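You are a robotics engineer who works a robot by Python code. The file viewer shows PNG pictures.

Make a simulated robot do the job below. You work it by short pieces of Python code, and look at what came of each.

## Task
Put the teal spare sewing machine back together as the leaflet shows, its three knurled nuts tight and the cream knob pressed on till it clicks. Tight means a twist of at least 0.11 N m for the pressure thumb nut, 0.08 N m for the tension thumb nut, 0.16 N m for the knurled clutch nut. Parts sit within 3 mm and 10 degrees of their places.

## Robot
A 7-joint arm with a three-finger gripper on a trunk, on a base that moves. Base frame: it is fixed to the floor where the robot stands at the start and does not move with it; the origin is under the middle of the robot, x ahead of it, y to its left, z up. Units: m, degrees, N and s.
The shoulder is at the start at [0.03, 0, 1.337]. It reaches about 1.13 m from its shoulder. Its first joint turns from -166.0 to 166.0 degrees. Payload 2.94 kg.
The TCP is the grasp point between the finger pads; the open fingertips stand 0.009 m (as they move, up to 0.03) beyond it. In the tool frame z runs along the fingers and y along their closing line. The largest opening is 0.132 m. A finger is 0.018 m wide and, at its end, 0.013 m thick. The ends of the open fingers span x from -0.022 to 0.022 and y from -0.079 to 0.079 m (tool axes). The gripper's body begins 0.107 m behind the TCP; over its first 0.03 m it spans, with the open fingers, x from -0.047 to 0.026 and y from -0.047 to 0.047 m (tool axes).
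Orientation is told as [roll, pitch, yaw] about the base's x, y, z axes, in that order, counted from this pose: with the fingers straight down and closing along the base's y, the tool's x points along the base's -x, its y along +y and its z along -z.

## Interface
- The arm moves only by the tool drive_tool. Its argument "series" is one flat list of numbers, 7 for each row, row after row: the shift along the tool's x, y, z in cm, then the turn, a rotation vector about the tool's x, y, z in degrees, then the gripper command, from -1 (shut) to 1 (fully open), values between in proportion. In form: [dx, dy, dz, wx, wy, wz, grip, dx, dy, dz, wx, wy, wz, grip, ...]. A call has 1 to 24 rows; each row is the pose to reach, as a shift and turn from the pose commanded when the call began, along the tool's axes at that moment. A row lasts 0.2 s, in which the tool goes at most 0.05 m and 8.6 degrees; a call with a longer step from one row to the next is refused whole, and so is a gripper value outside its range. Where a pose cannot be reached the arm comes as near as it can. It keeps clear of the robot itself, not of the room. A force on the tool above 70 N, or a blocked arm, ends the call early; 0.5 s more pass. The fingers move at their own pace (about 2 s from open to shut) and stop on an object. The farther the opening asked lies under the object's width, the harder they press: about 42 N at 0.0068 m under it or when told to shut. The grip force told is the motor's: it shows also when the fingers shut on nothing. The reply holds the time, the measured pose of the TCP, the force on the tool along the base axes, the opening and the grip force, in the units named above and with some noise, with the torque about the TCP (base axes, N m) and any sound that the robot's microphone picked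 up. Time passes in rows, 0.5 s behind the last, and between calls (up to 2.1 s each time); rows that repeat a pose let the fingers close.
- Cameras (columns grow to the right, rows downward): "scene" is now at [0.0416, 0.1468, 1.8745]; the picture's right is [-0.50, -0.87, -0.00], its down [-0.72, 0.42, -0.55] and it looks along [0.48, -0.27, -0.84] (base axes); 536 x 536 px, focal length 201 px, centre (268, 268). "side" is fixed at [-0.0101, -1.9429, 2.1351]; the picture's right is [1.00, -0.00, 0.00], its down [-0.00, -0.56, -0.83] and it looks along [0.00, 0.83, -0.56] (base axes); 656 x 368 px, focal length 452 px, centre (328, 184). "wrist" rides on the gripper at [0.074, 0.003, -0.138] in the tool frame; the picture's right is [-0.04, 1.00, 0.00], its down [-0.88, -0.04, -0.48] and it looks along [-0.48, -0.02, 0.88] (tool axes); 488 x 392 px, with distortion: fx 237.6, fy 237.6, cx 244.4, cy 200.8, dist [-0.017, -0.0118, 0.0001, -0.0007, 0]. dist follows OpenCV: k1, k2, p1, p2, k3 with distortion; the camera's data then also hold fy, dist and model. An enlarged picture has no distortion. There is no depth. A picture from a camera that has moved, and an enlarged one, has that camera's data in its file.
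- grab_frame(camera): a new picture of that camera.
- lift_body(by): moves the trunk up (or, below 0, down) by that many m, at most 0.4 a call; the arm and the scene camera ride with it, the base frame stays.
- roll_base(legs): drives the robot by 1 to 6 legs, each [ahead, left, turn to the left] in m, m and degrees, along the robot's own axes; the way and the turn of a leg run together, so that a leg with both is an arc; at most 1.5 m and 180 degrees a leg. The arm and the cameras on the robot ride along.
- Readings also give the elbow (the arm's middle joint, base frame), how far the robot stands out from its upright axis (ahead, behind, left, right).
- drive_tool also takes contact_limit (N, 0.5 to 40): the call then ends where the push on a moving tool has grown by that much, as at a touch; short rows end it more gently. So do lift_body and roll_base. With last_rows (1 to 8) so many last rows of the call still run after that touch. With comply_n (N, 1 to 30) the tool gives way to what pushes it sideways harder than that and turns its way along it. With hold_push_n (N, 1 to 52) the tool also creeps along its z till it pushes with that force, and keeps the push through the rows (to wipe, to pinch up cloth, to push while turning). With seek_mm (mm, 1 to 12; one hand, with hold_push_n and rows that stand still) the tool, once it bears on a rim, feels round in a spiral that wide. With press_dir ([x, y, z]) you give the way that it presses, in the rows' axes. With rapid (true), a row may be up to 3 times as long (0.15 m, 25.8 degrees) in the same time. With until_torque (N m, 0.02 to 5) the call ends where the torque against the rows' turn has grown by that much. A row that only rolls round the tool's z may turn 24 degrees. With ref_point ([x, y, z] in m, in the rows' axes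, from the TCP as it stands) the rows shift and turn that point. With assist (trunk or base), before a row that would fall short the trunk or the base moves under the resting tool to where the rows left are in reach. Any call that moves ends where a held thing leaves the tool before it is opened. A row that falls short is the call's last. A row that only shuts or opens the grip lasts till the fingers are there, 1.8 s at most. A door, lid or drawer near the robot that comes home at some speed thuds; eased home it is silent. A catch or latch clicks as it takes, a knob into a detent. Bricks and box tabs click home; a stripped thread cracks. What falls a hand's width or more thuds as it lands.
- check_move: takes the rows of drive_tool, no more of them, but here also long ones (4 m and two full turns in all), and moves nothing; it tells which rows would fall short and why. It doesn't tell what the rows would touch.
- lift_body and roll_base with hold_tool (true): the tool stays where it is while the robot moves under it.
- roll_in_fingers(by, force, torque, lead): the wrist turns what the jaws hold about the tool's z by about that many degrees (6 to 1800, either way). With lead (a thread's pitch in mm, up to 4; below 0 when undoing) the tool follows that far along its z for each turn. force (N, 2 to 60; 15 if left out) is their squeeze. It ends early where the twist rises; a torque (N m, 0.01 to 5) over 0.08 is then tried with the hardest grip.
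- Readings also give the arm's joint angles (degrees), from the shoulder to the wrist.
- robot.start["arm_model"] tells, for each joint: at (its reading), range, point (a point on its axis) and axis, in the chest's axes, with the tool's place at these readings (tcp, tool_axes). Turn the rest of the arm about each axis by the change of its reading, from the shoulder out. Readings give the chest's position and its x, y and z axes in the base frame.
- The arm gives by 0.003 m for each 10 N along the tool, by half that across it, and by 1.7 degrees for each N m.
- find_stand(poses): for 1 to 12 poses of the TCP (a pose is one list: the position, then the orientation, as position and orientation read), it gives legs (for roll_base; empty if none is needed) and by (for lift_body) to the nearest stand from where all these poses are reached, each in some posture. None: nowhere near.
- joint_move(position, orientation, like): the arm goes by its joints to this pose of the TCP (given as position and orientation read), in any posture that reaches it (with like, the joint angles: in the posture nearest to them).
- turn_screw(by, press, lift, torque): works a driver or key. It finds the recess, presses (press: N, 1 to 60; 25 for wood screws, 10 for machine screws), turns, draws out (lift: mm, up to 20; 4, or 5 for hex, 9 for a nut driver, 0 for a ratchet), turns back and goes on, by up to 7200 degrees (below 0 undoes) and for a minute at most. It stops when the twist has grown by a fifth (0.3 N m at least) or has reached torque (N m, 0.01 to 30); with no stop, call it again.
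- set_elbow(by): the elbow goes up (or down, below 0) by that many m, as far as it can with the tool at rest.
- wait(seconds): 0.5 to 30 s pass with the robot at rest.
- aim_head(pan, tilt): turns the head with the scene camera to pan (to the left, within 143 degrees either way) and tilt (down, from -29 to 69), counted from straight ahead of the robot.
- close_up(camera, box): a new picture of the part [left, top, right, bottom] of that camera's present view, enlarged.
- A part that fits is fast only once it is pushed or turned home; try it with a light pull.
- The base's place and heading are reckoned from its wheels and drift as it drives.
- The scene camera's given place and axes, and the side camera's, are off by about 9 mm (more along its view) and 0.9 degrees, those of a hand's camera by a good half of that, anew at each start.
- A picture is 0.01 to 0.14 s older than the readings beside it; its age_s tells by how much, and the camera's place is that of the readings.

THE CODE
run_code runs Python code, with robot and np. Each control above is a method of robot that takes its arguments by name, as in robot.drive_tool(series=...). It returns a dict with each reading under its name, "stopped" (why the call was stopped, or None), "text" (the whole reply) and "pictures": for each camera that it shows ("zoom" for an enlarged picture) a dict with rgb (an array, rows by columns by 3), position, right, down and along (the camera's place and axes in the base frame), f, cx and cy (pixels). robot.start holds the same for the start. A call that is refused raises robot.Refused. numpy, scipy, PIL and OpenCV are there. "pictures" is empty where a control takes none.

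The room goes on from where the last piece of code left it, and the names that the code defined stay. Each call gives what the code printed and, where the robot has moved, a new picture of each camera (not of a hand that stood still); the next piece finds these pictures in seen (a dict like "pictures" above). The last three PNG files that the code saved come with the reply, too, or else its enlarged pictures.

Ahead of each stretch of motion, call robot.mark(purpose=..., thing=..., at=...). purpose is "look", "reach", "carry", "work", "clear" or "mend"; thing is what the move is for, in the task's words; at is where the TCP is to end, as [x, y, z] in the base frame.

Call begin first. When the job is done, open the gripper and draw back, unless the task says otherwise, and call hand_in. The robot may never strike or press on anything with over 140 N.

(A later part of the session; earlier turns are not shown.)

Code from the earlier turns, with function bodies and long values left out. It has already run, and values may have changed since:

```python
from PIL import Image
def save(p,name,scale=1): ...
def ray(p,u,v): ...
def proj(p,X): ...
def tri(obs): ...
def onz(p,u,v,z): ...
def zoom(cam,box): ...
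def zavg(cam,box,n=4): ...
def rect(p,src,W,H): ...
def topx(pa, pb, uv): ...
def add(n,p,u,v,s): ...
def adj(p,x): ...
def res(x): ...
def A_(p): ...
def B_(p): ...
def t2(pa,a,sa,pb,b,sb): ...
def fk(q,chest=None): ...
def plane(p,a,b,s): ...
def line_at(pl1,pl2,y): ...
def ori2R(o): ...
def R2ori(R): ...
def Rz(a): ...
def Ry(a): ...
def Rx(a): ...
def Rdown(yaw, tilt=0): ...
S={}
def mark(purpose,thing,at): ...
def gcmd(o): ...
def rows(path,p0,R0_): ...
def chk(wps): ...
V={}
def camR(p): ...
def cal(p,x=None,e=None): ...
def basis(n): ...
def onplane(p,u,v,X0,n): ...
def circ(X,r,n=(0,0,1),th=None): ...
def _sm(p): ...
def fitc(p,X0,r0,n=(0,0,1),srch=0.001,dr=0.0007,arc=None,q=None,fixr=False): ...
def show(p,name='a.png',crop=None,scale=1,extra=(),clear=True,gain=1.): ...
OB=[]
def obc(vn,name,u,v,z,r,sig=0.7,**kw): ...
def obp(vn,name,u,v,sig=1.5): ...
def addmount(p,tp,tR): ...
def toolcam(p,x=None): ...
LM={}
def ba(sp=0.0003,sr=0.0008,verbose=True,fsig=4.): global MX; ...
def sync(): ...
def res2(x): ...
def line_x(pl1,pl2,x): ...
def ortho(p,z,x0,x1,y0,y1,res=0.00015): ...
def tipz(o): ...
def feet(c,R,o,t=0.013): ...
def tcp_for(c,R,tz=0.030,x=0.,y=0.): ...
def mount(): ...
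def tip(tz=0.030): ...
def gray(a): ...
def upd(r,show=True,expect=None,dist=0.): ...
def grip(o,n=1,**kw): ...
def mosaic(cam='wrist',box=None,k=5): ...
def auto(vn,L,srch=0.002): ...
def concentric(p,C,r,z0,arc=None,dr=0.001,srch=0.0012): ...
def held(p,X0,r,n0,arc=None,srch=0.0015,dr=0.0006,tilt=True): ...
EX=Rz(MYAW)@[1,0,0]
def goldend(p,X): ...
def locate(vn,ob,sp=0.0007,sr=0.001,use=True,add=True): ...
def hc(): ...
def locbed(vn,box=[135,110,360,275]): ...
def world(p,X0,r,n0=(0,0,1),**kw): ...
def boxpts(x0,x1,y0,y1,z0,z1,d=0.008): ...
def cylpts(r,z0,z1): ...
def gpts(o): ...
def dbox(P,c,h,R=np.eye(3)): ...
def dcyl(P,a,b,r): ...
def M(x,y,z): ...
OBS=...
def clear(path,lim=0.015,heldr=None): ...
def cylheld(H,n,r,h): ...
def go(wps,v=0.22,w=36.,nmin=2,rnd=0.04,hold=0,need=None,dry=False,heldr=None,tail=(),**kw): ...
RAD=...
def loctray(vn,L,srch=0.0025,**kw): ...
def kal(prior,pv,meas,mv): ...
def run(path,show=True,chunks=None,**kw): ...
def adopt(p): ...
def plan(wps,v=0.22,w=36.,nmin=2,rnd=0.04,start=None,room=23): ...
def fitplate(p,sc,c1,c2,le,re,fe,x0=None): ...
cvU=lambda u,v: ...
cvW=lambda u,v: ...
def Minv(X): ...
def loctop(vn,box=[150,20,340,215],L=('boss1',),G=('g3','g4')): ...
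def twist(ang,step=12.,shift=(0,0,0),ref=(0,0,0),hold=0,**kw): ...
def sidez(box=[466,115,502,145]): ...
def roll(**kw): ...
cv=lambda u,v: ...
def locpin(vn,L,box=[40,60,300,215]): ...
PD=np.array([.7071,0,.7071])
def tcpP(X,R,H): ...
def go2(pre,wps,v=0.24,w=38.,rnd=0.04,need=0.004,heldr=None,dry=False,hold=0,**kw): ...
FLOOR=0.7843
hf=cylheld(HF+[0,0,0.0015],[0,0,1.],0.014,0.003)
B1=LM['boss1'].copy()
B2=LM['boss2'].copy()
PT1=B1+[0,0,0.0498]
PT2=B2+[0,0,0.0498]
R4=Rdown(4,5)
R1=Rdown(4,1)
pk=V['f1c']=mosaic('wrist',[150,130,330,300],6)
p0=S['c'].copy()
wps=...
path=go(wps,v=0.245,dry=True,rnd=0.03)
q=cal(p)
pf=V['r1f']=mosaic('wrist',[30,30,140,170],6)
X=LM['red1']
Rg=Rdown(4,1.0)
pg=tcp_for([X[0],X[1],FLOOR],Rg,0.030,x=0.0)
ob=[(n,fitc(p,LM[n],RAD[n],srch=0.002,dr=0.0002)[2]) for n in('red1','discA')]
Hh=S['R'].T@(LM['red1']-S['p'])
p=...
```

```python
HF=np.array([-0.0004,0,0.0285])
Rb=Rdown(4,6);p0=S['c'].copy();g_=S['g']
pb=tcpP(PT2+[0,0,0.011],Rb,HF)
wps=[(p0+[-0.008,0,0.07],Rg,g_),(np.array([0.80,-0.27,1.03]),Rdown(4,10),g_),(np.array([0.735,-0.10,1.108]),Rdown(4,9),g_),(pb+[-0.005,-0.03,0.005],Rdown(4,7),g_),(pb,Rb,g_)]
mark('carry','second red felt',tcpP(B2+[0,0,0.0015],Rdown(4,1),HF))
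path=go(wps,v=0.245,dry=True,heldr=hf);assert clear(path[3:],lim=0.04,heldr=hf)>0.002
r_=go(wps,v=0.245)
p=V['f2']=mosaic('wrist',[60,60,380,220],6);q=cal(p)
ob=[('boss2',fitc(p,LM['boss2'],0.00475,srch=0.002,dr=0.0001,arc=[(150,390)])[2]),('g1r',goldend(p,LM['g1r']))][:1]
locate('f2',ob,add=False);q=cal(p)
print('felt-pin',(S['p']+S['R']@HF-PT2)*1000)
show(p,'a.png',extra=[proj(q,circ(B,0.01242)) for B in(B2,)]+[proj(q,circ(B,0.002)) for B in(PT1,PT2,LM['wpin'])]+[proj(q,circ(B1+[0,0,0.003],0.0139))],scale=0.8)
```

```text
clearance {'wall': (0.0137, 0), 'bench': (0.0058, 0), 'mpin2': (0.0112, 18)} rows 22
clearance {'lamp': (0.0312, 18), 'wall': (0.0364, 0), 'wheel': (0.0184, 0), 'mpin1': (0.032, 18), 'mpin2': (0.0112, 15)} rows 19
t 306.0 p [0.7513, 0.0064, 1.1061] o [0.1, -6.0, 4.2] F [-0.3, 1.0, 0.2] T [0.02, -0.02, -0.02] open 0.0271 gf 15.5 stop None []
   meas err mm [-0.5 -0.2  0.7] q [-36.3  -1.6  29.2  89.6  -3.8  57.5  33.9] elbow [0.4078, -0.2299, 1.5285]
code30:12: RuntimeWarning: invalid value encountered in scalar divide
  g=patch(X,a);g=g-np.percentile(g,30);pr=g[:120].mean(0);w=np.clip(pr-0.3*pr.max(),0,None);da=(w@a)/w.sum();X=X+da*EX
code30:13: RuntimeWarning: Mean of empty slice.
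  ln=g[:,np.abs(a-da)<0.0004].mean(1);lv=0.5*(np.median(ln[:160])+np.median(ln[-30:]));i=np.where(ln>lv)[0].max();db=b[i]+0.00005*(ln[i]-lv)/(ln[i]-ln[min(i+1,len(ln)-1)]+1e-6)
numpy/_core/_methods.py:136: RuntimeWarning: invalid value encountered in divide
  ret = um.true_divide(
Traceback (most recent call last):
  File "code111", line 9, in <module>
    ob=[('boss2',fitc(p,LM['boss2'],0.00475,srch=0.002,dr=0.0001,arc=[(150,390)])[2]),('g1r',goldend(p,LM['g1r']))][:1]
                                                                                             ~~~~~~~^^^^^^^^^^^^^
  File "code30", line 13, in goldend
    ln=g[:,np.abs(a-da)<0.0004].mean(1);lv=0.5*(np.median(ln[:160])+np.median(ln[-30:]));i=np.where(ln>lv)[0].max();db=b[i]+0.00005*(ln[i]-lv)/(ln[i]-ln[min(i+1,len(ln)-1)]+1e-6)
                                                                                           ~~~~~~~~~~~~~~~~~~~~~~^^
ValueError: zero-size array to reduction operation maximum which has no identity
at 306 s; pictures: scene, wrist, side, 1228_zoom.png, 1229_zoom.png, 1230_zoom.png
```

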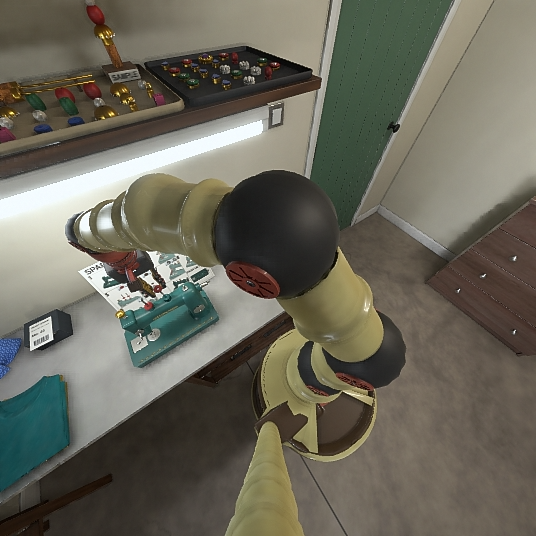

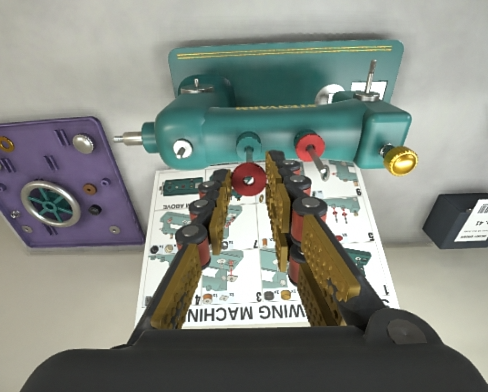

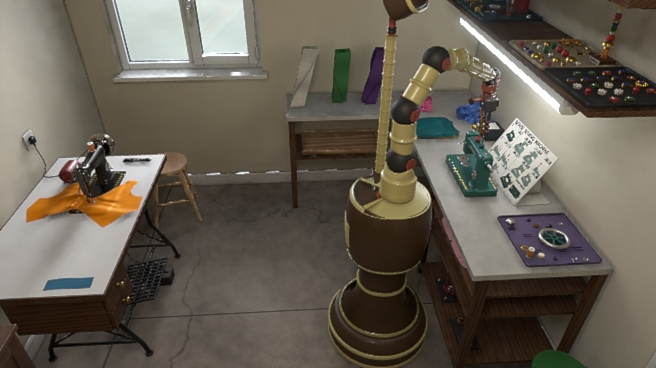

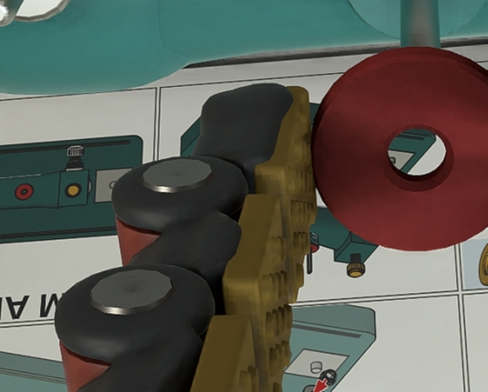

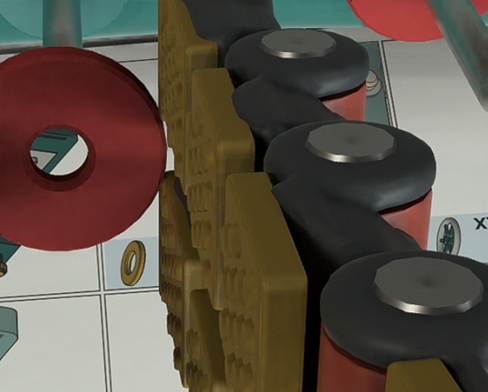

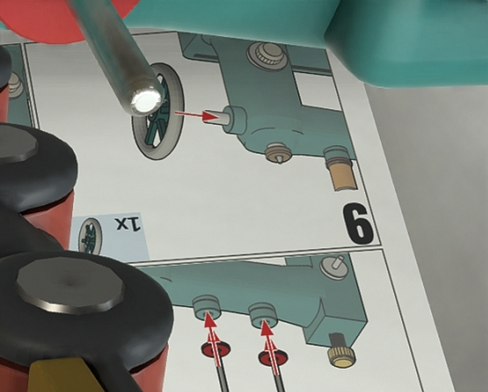

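```python
p=V['f2']=mosaic('wrist',[100,35,410,200],6);q=cal(p)
for n in('boss2',):
    X,rr,uv=fitc(p,LM[n],0.00475,srch=0.0015,dr=0.0002,arc=[(150,390)] );print(n,(X-LM[n])*1000,rr*2000);OB.append(('f2',n,uv[0],uv[1],0.6))
for n in('g1','g2'):
    uv=goldend(p,LM[n]);obp('f2',n,uv[0],uv[1],1.0);print(n,uv,proj(q,LM[n]))
show(p,'a.png',crop=[0,50,1000,800],extra=[proj(q,LM[k]) for k in('wpin','kshaft')],clear=False,scale=1.5)
show(p,'b.png',crop=[1400,0,1860,450],extra=[proj(q,LM[k]) for k in('tstud',)],scale=2)
pl=mosaic('wrist',[200,200,300,300],6);Image.fromarray(pl['rgb'][::-1,::-1]).resize((1200,1200),Image.LANCZOS).save('c.png')
```

```text
boss2 [0.3892 0.5483 0.    ] 9.5378125
g1 [1774.1479   47.3346] [1770.7535   46.5924]
g2 [1768.9267   66.8197] [1765.6141   66.0312]
at 306 s; pictures: a.png, b.png, c.png
```

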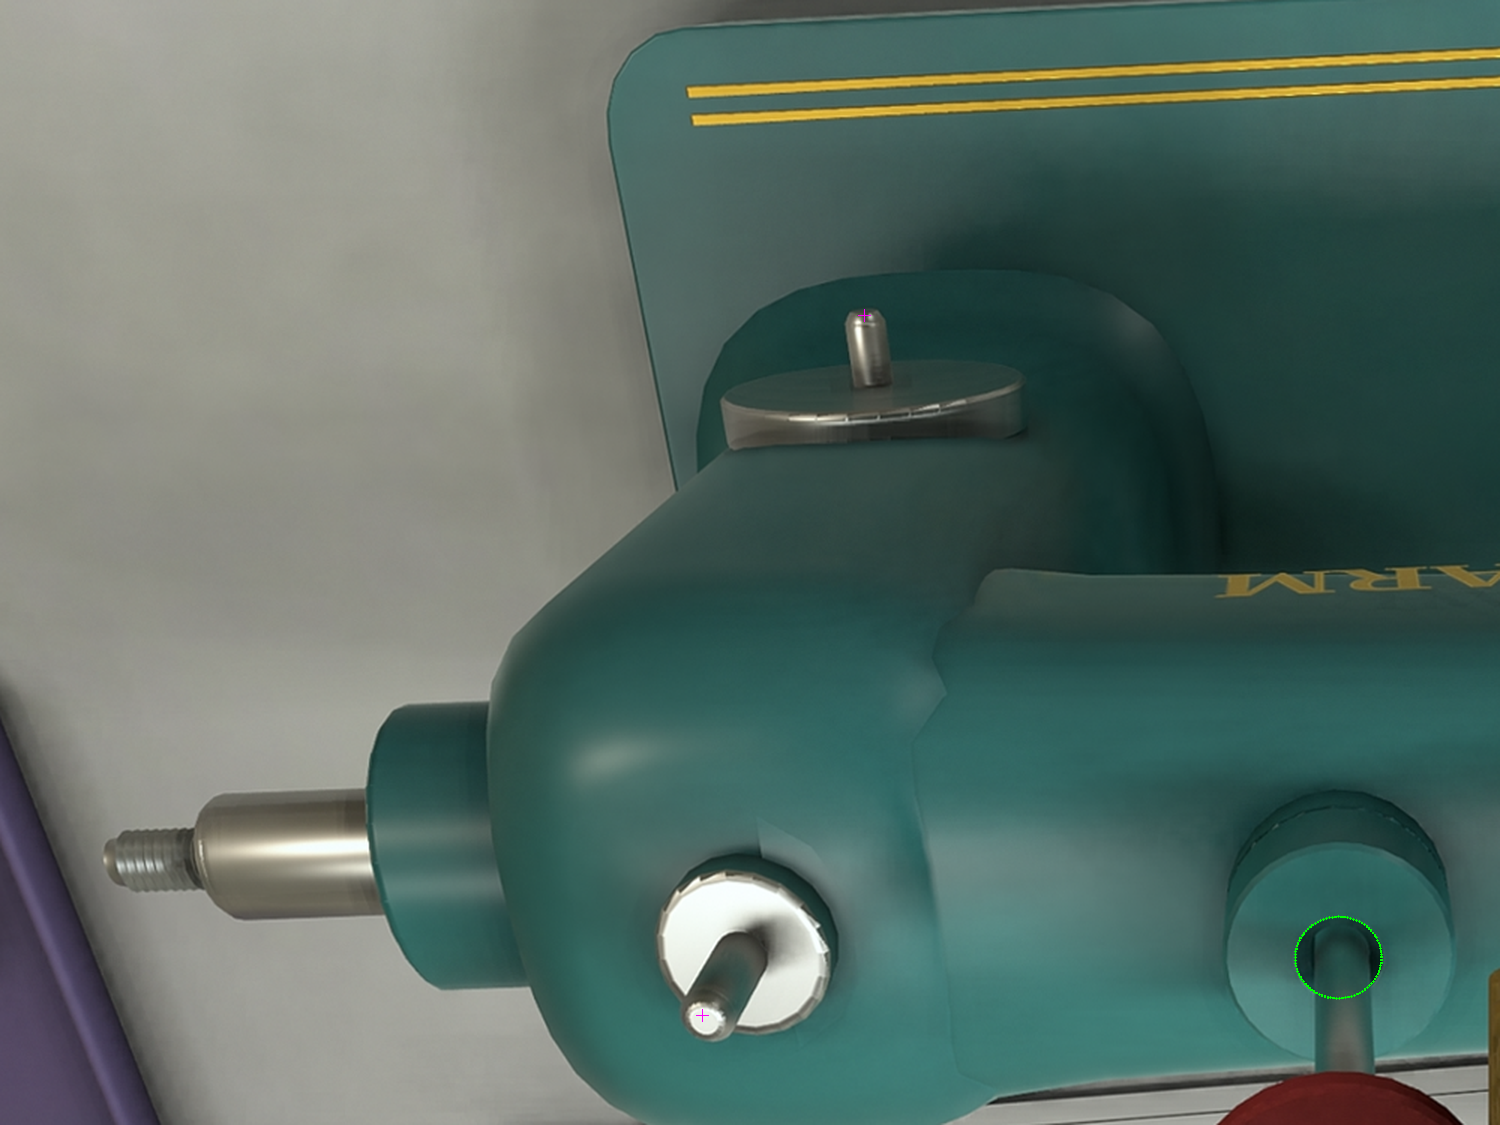

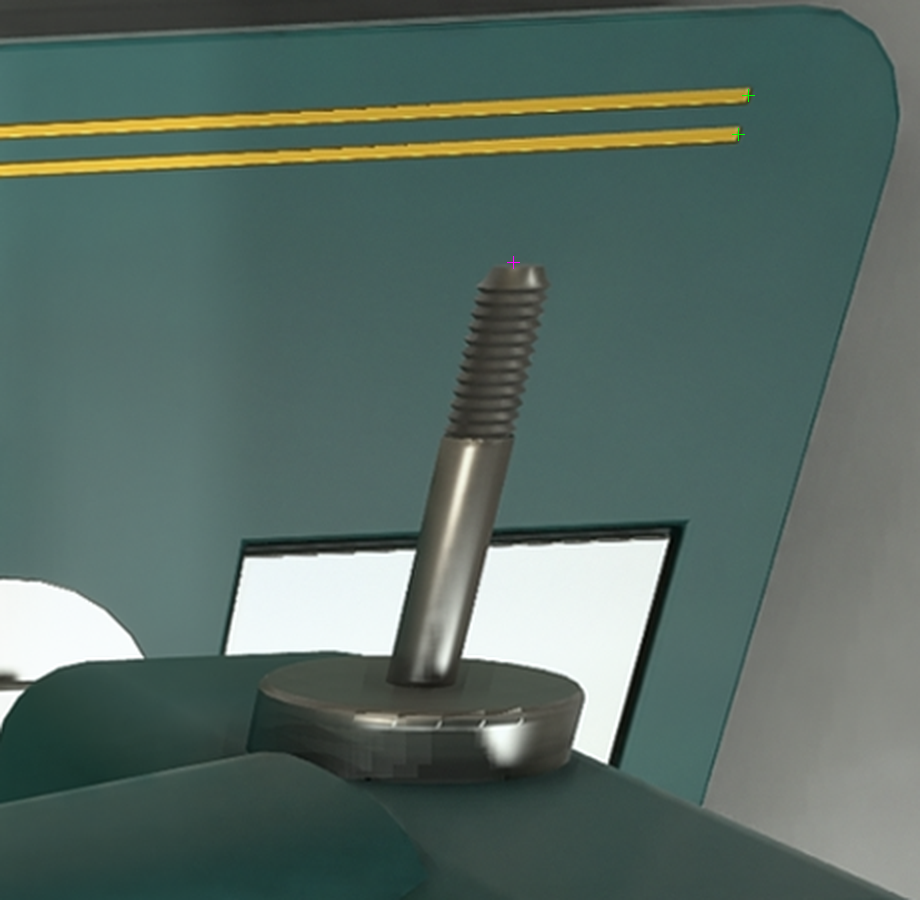

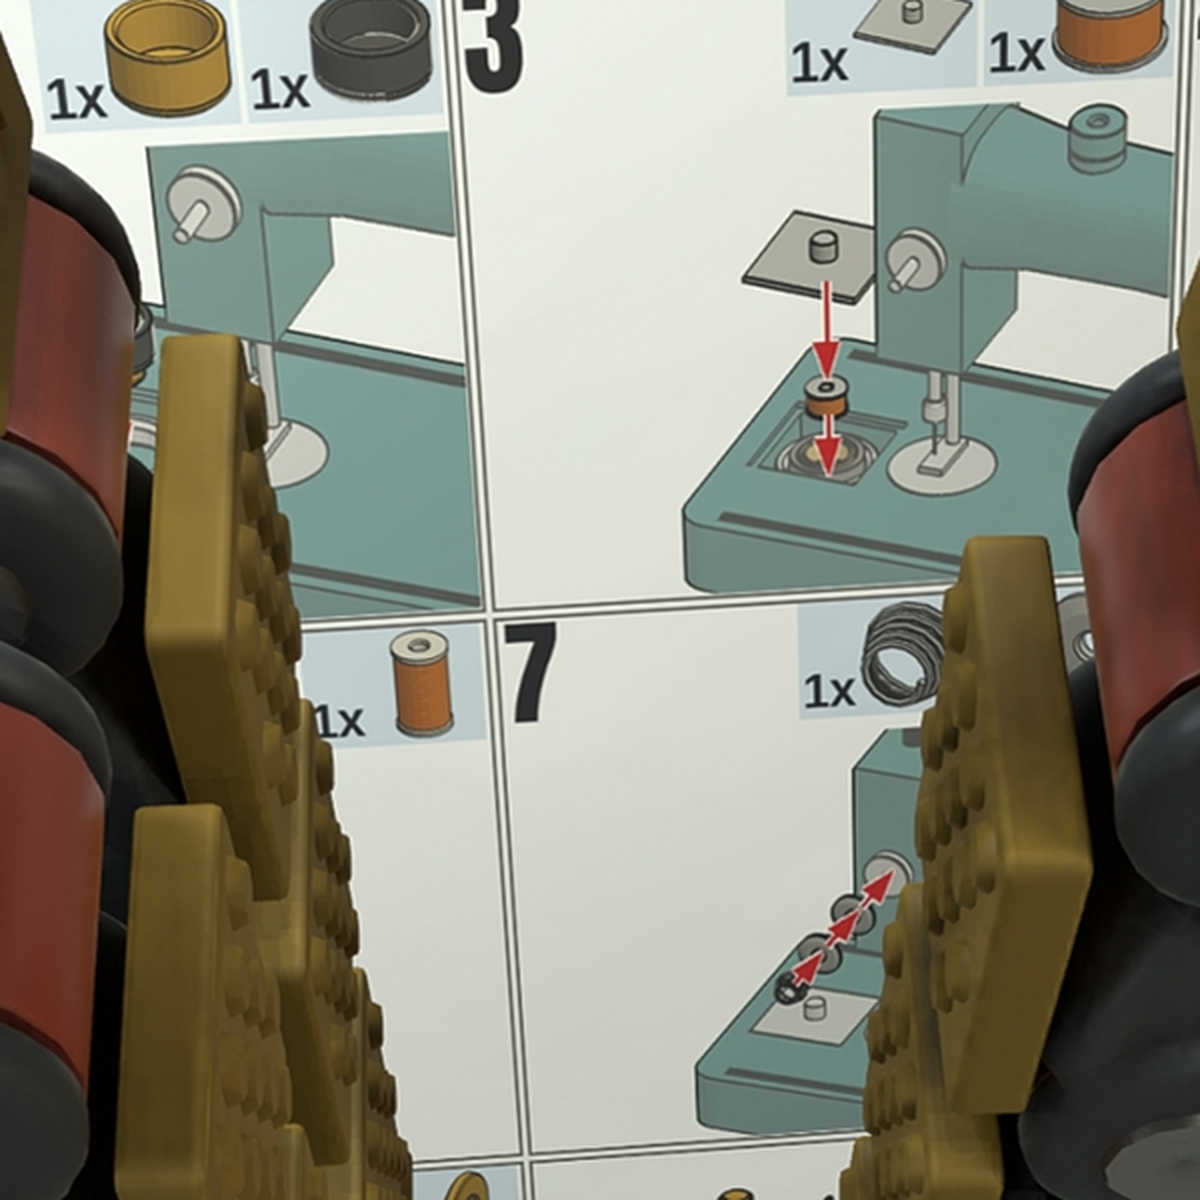

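```python
obp('f2','tstud',1659.3,132.3,1.0);obp('f2','kshaft',576.5,258.5,1.5);obp('f2','wpin',471.2,729.2,1.0);obp('f2','g1r',458.5,111.8,1.5);obp('f2','g2r',461.8,130.5,1.5)
s=ba(sp=0.0007,sr=0.0012,verbose=False);p=V['f2'];print(p['e'][:3]*1000,np.degrees(p['e'][3:]))
for n in('boss1','boss2','wpin','tstud','kshaft'):print(n,LM[n].round(4),Minv(LM[n]).round(2))
adopt(p)
B1=LM['boss1'].copy();B2=LM['boss2'].copy();PT1=B1+[0,0,0.0498];PT2=B2+[0,0,0.0498]
d_=(S['p']+S['R']@HF-PT2)*1000;print('felt-pin',d_);assert np.abs(d_[:2]).max()<3
wps=[(tcpP(PT2+[0,0,0.004],R4,HF),R4),(tcpP(PT2-[0,0,0.008],R4,HF),R4),(tcpP(B2+[0,0,0.012],R1,HF),R1),(tcpP(B2-[0,0,0.001],R1,HF),R1)]
r_=go(wps,v=0.025,rnd=0.003,contact_limit=3)
print('felt-boss',(S['p']+S['R']@HF-B2)*1000)
p=V['f2b']=mosaic('wrist',[150,120,380,250],5);q=cal(p)
show(p,'a.png',extra=[proj(q,circ(B,0.002)) for B in(PT1,PT2)])
```

```text
mount mm [-1.63  2.08 -3.62] +- [0.19 0.36 0.53] deg [-0.236 -0.496 -0.232] +- [0.047 0.038 0.04 ] cost 104.0 n 532
tips {'A': (0.1323, np.float64(0.0082)), 'B': (0.05, np.float64(0.0299)), 'C': (0.0418, np.float64(0.0298))}
[-0.2209 -0.4154 -0.302 ] [-0.0148 -0.0271  0.0074]
boss1 [0.7504 0.0664 1.0165] [   0.  -138.1 1016.5]
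boss2 [0.7546 0.0066 1.0166] [   0.1 -198.  1016.6]
wpin [ 0.759  -0.0609  1.0275] [  -0.1 -265.7 1027.5]
tstud [0.6758 0.137  0.9512] [-69.6 -62.5 951.2]
kshaft [ 0.7099 -0.0637  0.8867] [ -49.3 -265.1  886.7]
felt-pin [-0.6974 -0.6426 11.3724]
t 309.5 p [0.7525, 0.0054, 1.048] o [0.2, -1.2, 4.1] F [1.0, 0.1, 0.0] T [0.01, 0.0, -0.02] open 0.0271 gf 15.5 stop stopped in row 15: the force on the tool changed by as much as was asked; the commanded pose now lies on the row's line, as far along as the tool got ["stopped in row 15: the force on the tool changed by as much as was asked; the commanded pose now lies on the row's line, as far along as the tool got"]
   meas err mm [-1.2 -1.6  2.7] q [-34.9   3.1  31.3  88.8  -0.6  55.6  30.9] elbow [0.4388, -0.2088, 1.5102]
felt-boss [-1.1103 -1.5163  1.6894]
at 310 s; pictures: scene, wrist, side, a.png
```

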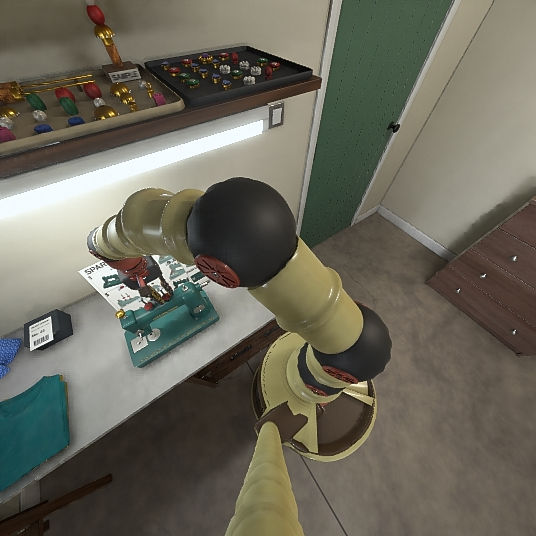

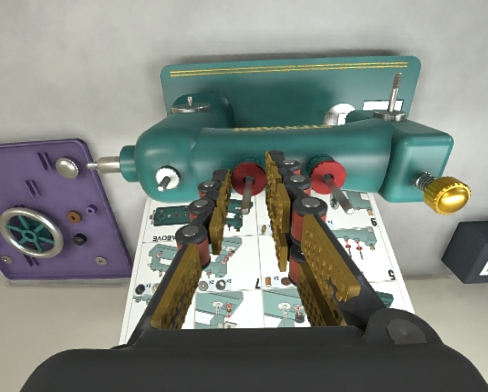

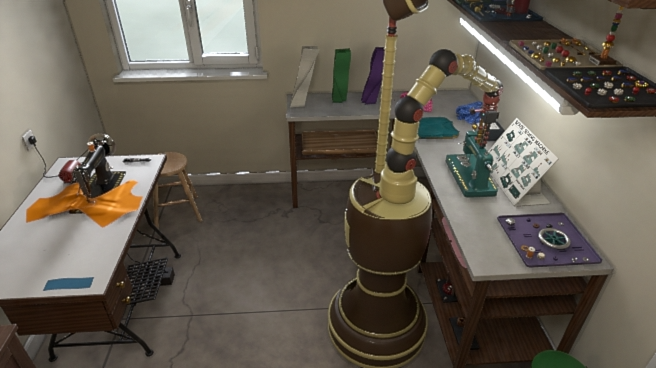

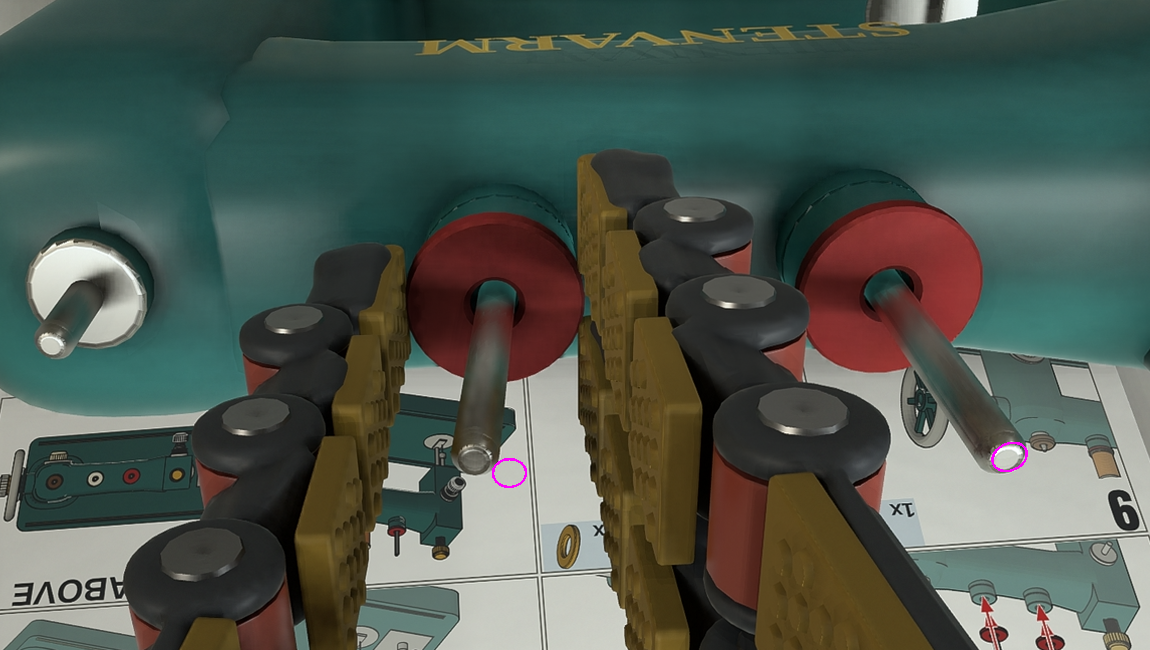

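```python
mark('clear','second red felt',S['p']+[0.0006,0.001,0])
c_=S['c']+[0.0006,0.0011,0];R_=S['R']
r_=run([(c_,R_,S['g']),(c_,R_,S['g']),(c_,R_,0.038),(c_,R_,0.038)])
p=V['f2c']=mosaic('wrist',[150,120,380,250],5)
ob=[('wpin',fitc(p,LM['wpin'],0.0018,srch=0.002,dr=0.0002)[2])];locate('f2c',ob,add=False);q=cal(p)
show(p,'a.png',extra=[proj(q,circ(B,0.002)) for B in(PT1,PT2)])
```

```text
t 311.0 p [0.7544, 0.0069, 1.0464] o [-0.1, -1.0, 4.1] F [0.2, -0.6, -0.9] T [0.01, -0.01, 0.03] open 0.0382 gf 0.0 stop None ['mean force: [0.08, -0.18, 0.41]']
   meas err mm [ 0.6  0.8 -0.6] q [-34.9   3.3  31.3  88.6  -0.6  55.7  31. ] elbow [0.4443, -0.21, 1.5107]
loc f2c [-0.29  0.08 -0.18] [ 0.  0. -0.] {'wpin': 0.0}
at 311 s; pictures: scene, wrist, side, a.png
```

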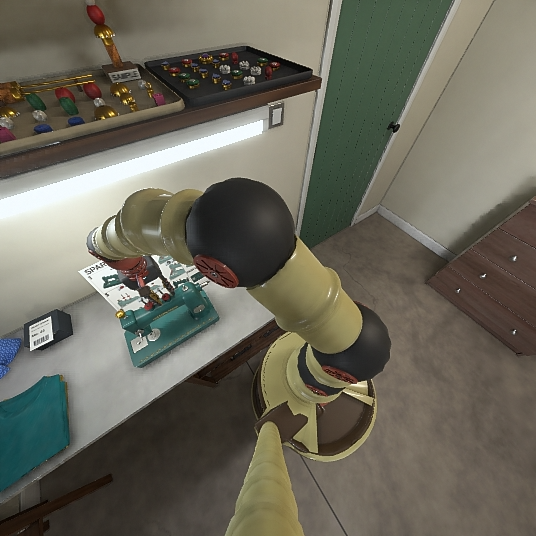

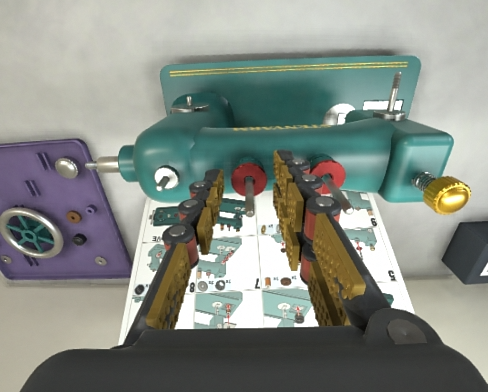

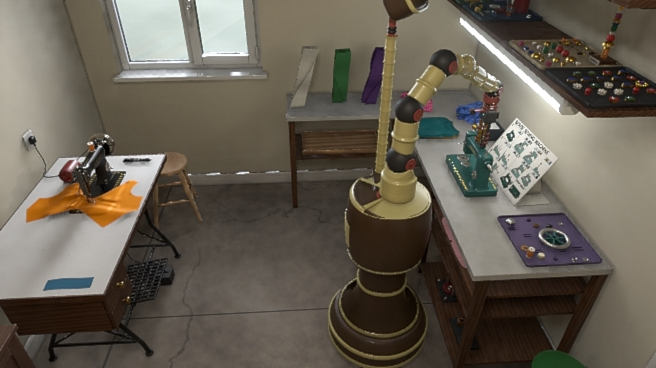

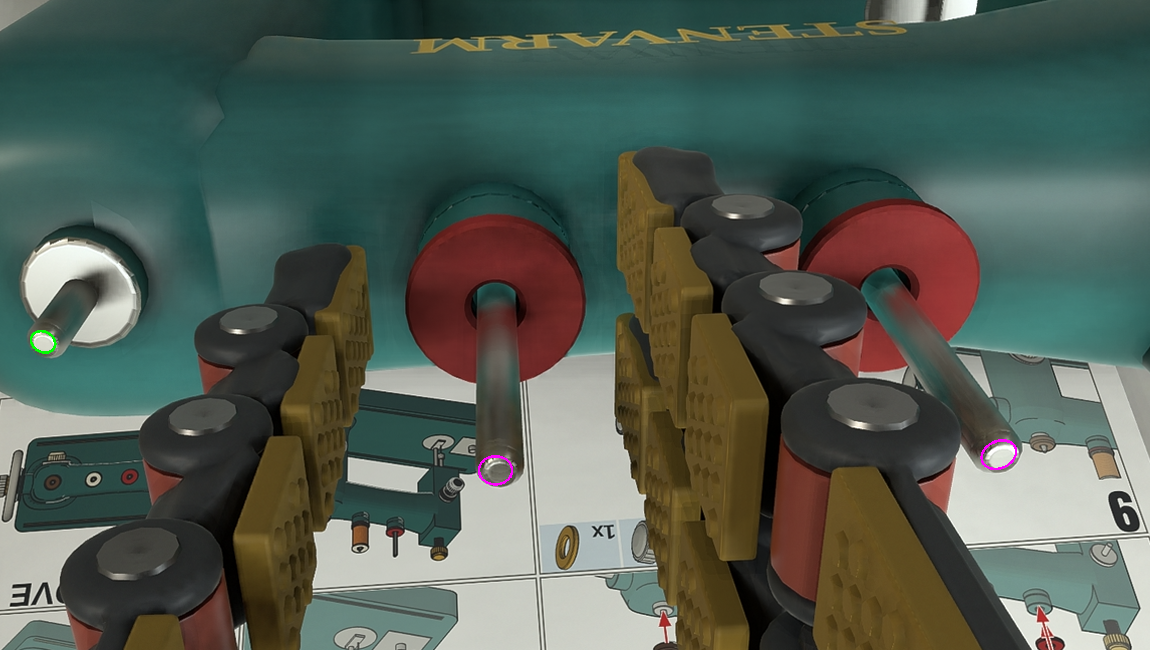

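```python
OBS['felt2']=lambda P:dcyl(P,B2,B2+[0,0,0.003],0.014)
OBS['knob']=lambda P:dcyl(P,np.r_[LM['knob'][:2],0.784],LM['knob'],0.0155)
Rg=Rdown(4,45);p0=S['c'].copy();HS=np.array([-0.0075,0,0.0105]);z_=Rg[:,2]
pg=tcpP(LM['spool'],Rg,HS)
wps=[(p0+[0,0,0.012]-EX*0.008,Rdown(4,2),0.038),(p0-EX*0.055+[0,0,0.03],Rdown(4,6),0.038),(np.array([0.715,-0.20,1.05]),Rdown(4,22),0.042),(pg-z_*0.10+[0,0.015,0],Rg,0.042),(pg-z_*0.04,Rg,0.042)]
chk(wps+[(pg,Rg)])
mark('reach','orange spool',pg)
r_=go(wps,v=0.245,need=0.003,rnd=0.03)
p=V['sa']=mosaic('wrist',[160,60,400,220],5);q=cal(p)
ob=[(n,fitc(p,LM[n],r0,srch=0.003,dr=0.0002)[2]) for n,r0 in(('spool',0.0127),('washer',RAD['washer']))];locate('sa',ob,add=False)
show(p,'a.png')
```

```text
every row is in reach
clearance {'pillar': (0.0113, 0), 'boss2': (0.0064, 0), 'mpin1': (0.0139, 0), 'felt1': (0.0139, 0), 'felt2': (0.0051, 0)} rows 21
t 316.0 p [0.8088, -0.5387, 0.8562] o [0.3, -44.8, 3.6] F [0.1, 0.0, -1.0] T [0.02, -0.06, 0.03] open 0.0423 gf 0.0 stop None []
   meas err mm [-1.1  1.4  0.4] q [  37.3  -25.1   96.3   73.5   92.9   27.9 -124.9] elbow [0.4042, -0.3854, 1.3607]
loc sa [-0.42 -0.83 -0.52] [-0.01  0.01  0.  ] {'spool': 0.1, 'washer': 0.2}
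at 316 s; pictures: scene, wrist, side, a.png
```

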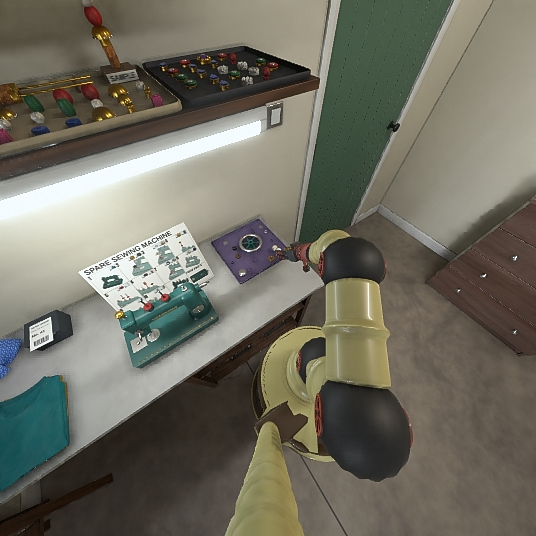

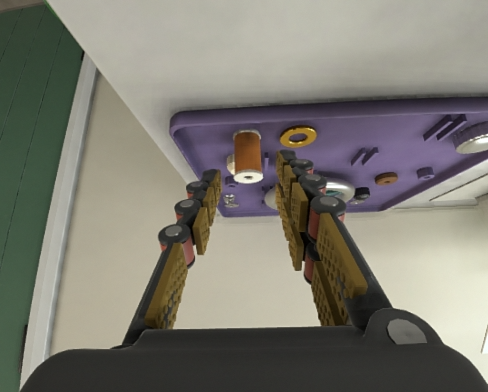

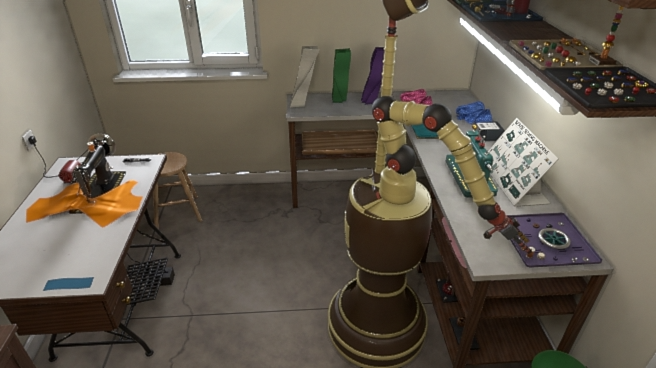

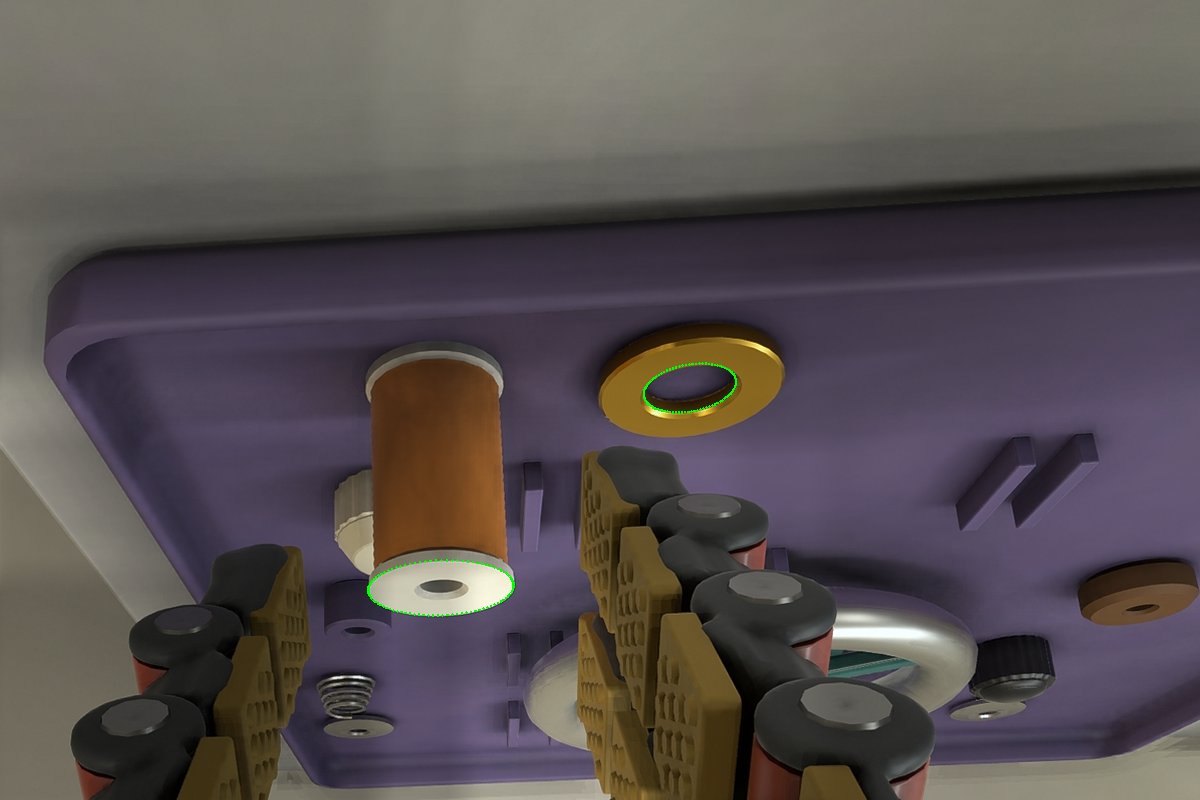

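```python
pg=tcpP(LM['spool'],Rg,HS)
r_=go([(pg,Rg,0.036)],v=0.07)
p=V['sb']=mosaic('wrist',[190,100,350,230],6)
ob=[(n,fitc(p,LM[n],r0,srch=0.002,dr=0.0002)[2]) for n,r0 in(('spool',0.0127),('washer',RAD['washer']))];locate('sb',ob,add=False)
HS2=S['R'].T@(LM['spool']-S['p']);print(HS2*1000,S['R'].T@[0,0,-1])
show(p,'b.png')
if abs(HS2[1])<0.0015:
    r_=grip(0.0215,2)
    p=V['sc']=mosaic('wrist',[190,100,350,230],6)
    X,rr,uv=fitc(p,LM['spool'],0.0127,srch=0.002,dr=0.0002);print((X-LM['spool'])*1000)
    show(p,'a.png')
```

```text
t 317.9 p [0.839, -0.5391, 0.8271] o [0.2, -44.9, 4.4] F [-0.5, 0.3, 0.8] T [0.03, -0.01, -0.02] open 0.0364 gf 0.0 stop None []
   meas err mm [ 0.1 -0.3  0.1] q [  34.9  -15.1   93.8   68.8  100.4   27.2 -131.7] elbow [0.4354, -0.4028, 1.3459]
loc sb [ 0.53  0.19 -0.09] [-0.03 -0.    0.  ] {'spool': 0.4, 'washer': 0.4}
[-7.0686 -0.0058 10.0338] [ 0.7071 -0.0005  0.7071]
t 319.4 p [0.839, -0.5393, 0.8273] o [-0.1, -45.4, 4.4] F [0.1, -0.4, 1.4] T [-0.03, -0.07, 0.01] open 0.0258 gf 20.2 stop None ['mean force: [0.14, 0.09, 0.58]']
[-0.8266 -0.3798  0.    ]
at 319 s; pictures: scene, wrist, side, b.png, a.png
```

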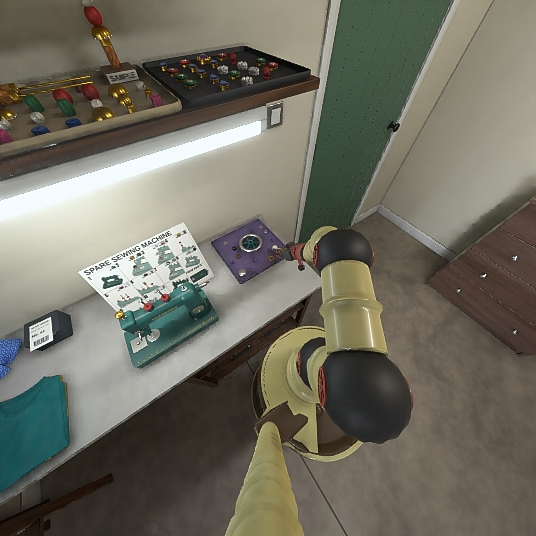

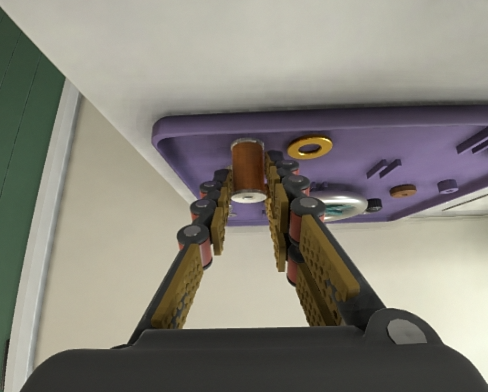

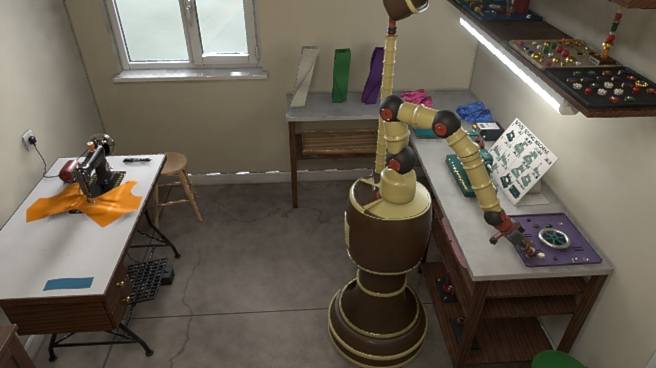

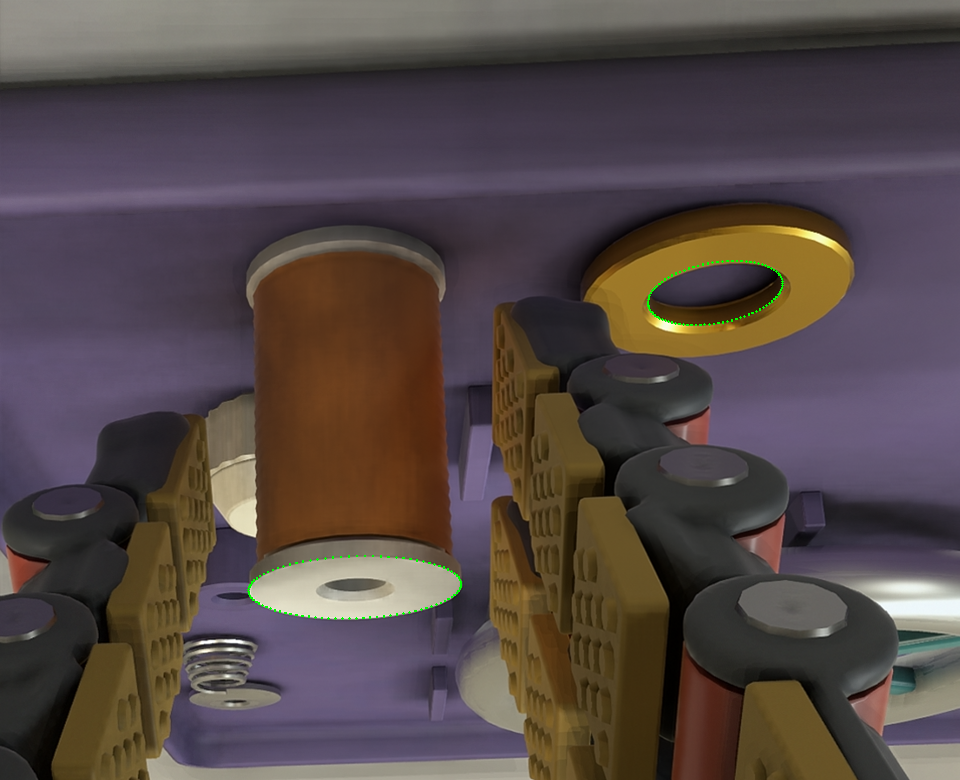

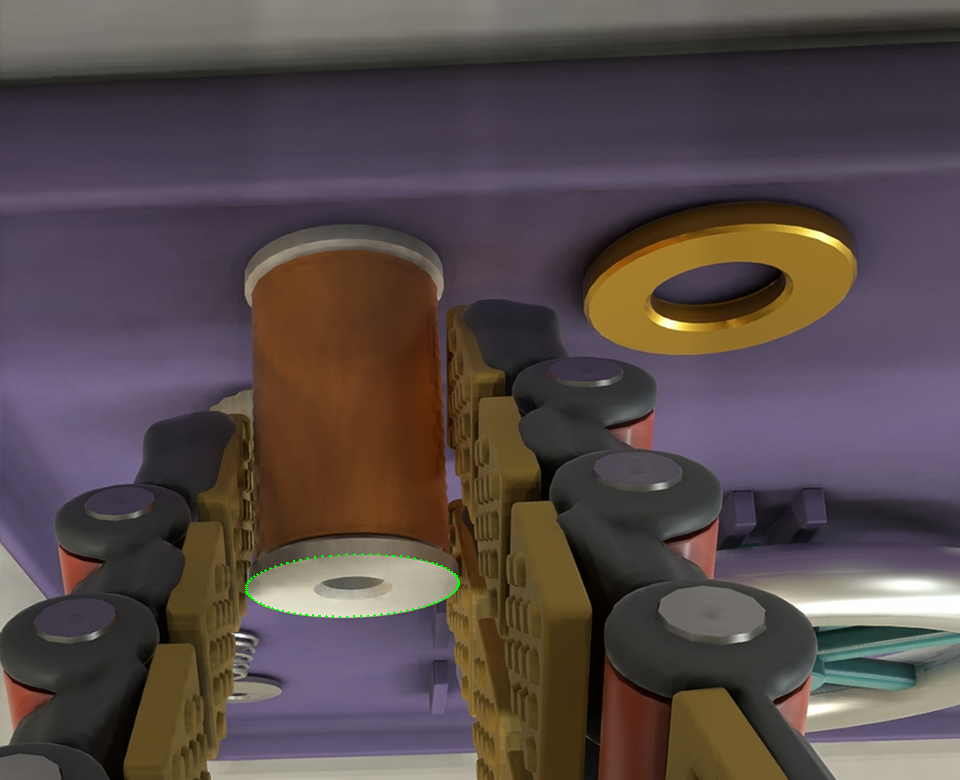

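```python
tq=toolcam(p)
HSB=HS2+np.array([0.0002,-0.0003,0.0002])+PD*0.0412
X,rr,uv=fitc(p,HSB,0.0127,PD,q=tq,srch=0.0015,dr=0.0003,arc=(185,355));print(HSB*1000,X*1000,rr*2000)
OBS.pop('spool',None)
hs=cylheld(HSB,PD,0.013,0.041)
Rb=Rdown(4,45);p0=S['c'].copy();g_=S['g']
pb=tcpP(PT2+[0,0,0.010],Rb,HSB)
wps=[(p0+[0,0,0.06],Rg,g_),(np.array([0.76,-0.22,1.115]),Rb,g_),(pb+[0,-0.04,0.008],Rb,g_),(pb,Rb,g_)]
chk(wps+[(pb-[0,0,0.06],Rb)])
mark('carry','orange spool',tcpP(B2+[0,0,0.003],Rb,HSB))
r_=go(wps,v=0.245,need=0.003,heldr=hs)
p=V['s2']=mosaic('wrist',[120,30,380,220],5);q=cal(p);tq=toolcam(p)
ob=[('wpin',fitc(p,LM['wpin'],0.0018,srch=0.003,dr=0.0002)[2])]
show(p,'a.png',extra=[proj(q,circ(B,0.002)) for B in(PT1,PT2)]+[proj(q,circ(B+[0,0,0.003],0.0135)) for B in(B1,B2)]+[proj(tq,circ(HSB,0.0127,PD))])
```

```text
[22.264  -0.3058 39.3664] [23.1729 -0.3022 38.4574] 25.428809523809523
every row is in reach
clearance {'bench': (0.0059, 0), 'mpin2': (0.0116, 17)} rows 20
t 324.5 p [0.7425, 0.0083, 1.1179] o [-0.2, -44.9, 3.9] F [0.0, 0.8, -0.3] T [0.03, 0.01, 0.03] open 0.0258 gf 19.7 stop None []
   meas err mm [-0.3  2.1 -1.3] q [-50.  -16.6  34.6 111.1 115.2 -34.1 -83.4] elbow [0.3289, -0.2758, 1.5398]
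at 324 s; pictures: scene, wrist, side, a.png
```

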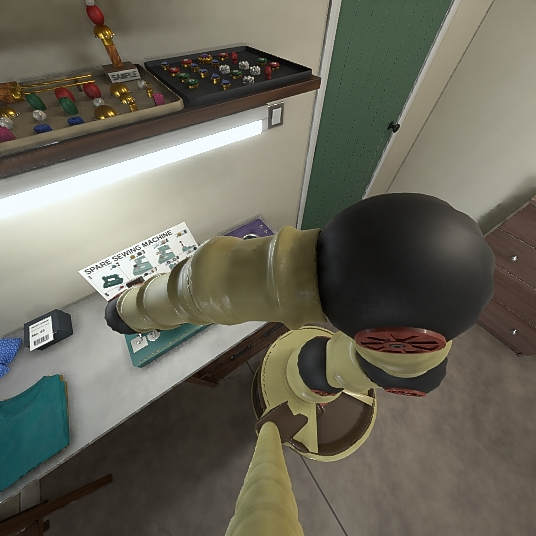

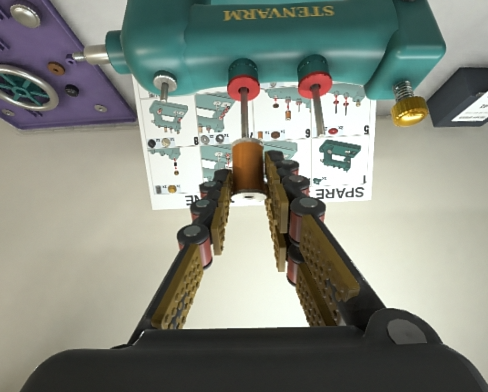

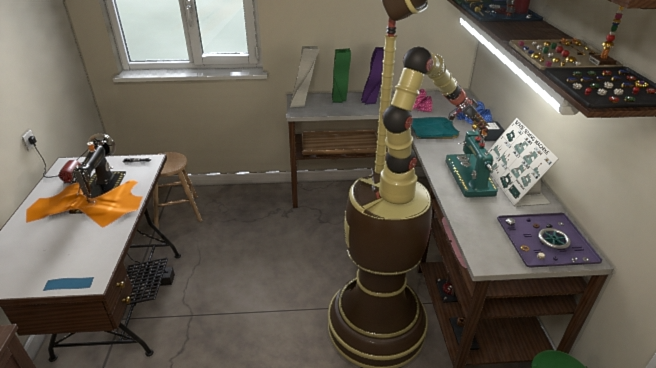

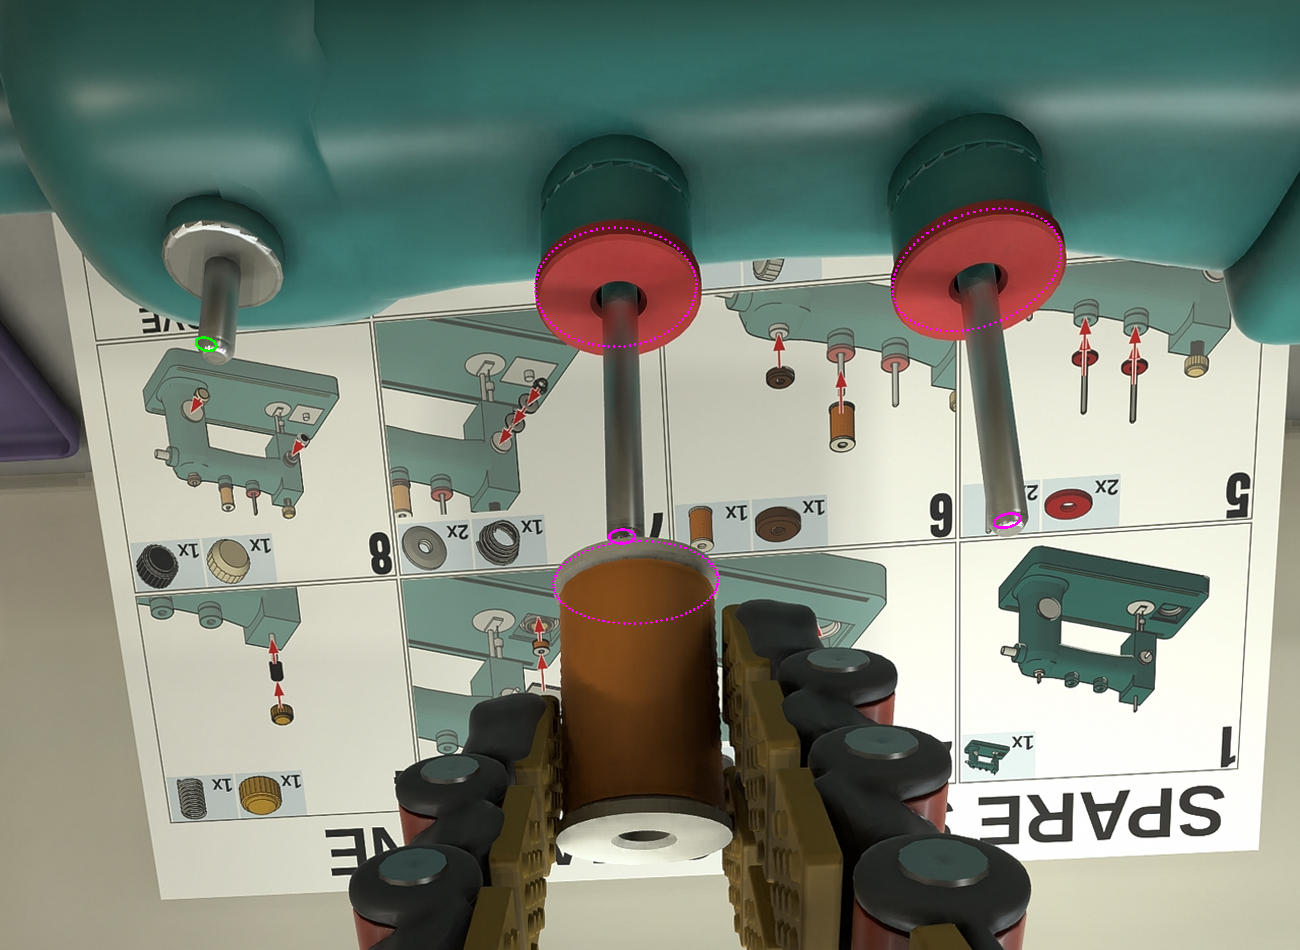

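```python
p=V['s2'];LM['pt1']=PT1.copy();LM['pt2']=PT2.copy();p['_ov']=[]
show(p,'a.png',crop=[170,310,260,380],scale=8,extra=[proj(q,circ(LM['wpin'],0.0018))]);show(p,'b.png',crop=[960,480,1050,550],scale=8,extra=[proj(q,circ(PT1,0.0018))]);show(p,'c.png',crop=[575,500,665,570],scale=8,extra=[proj(q,circ(PT2,0.0018))])
print(proj(q,LM['wpin']),proj(q,PT1),proj(q,PT2))
```

```text
[214.7262 348.0088] [1007.4172  520.8815] [622.1896 536.8337]
at 324 s; pictures: a.png, b.png, c.png
```

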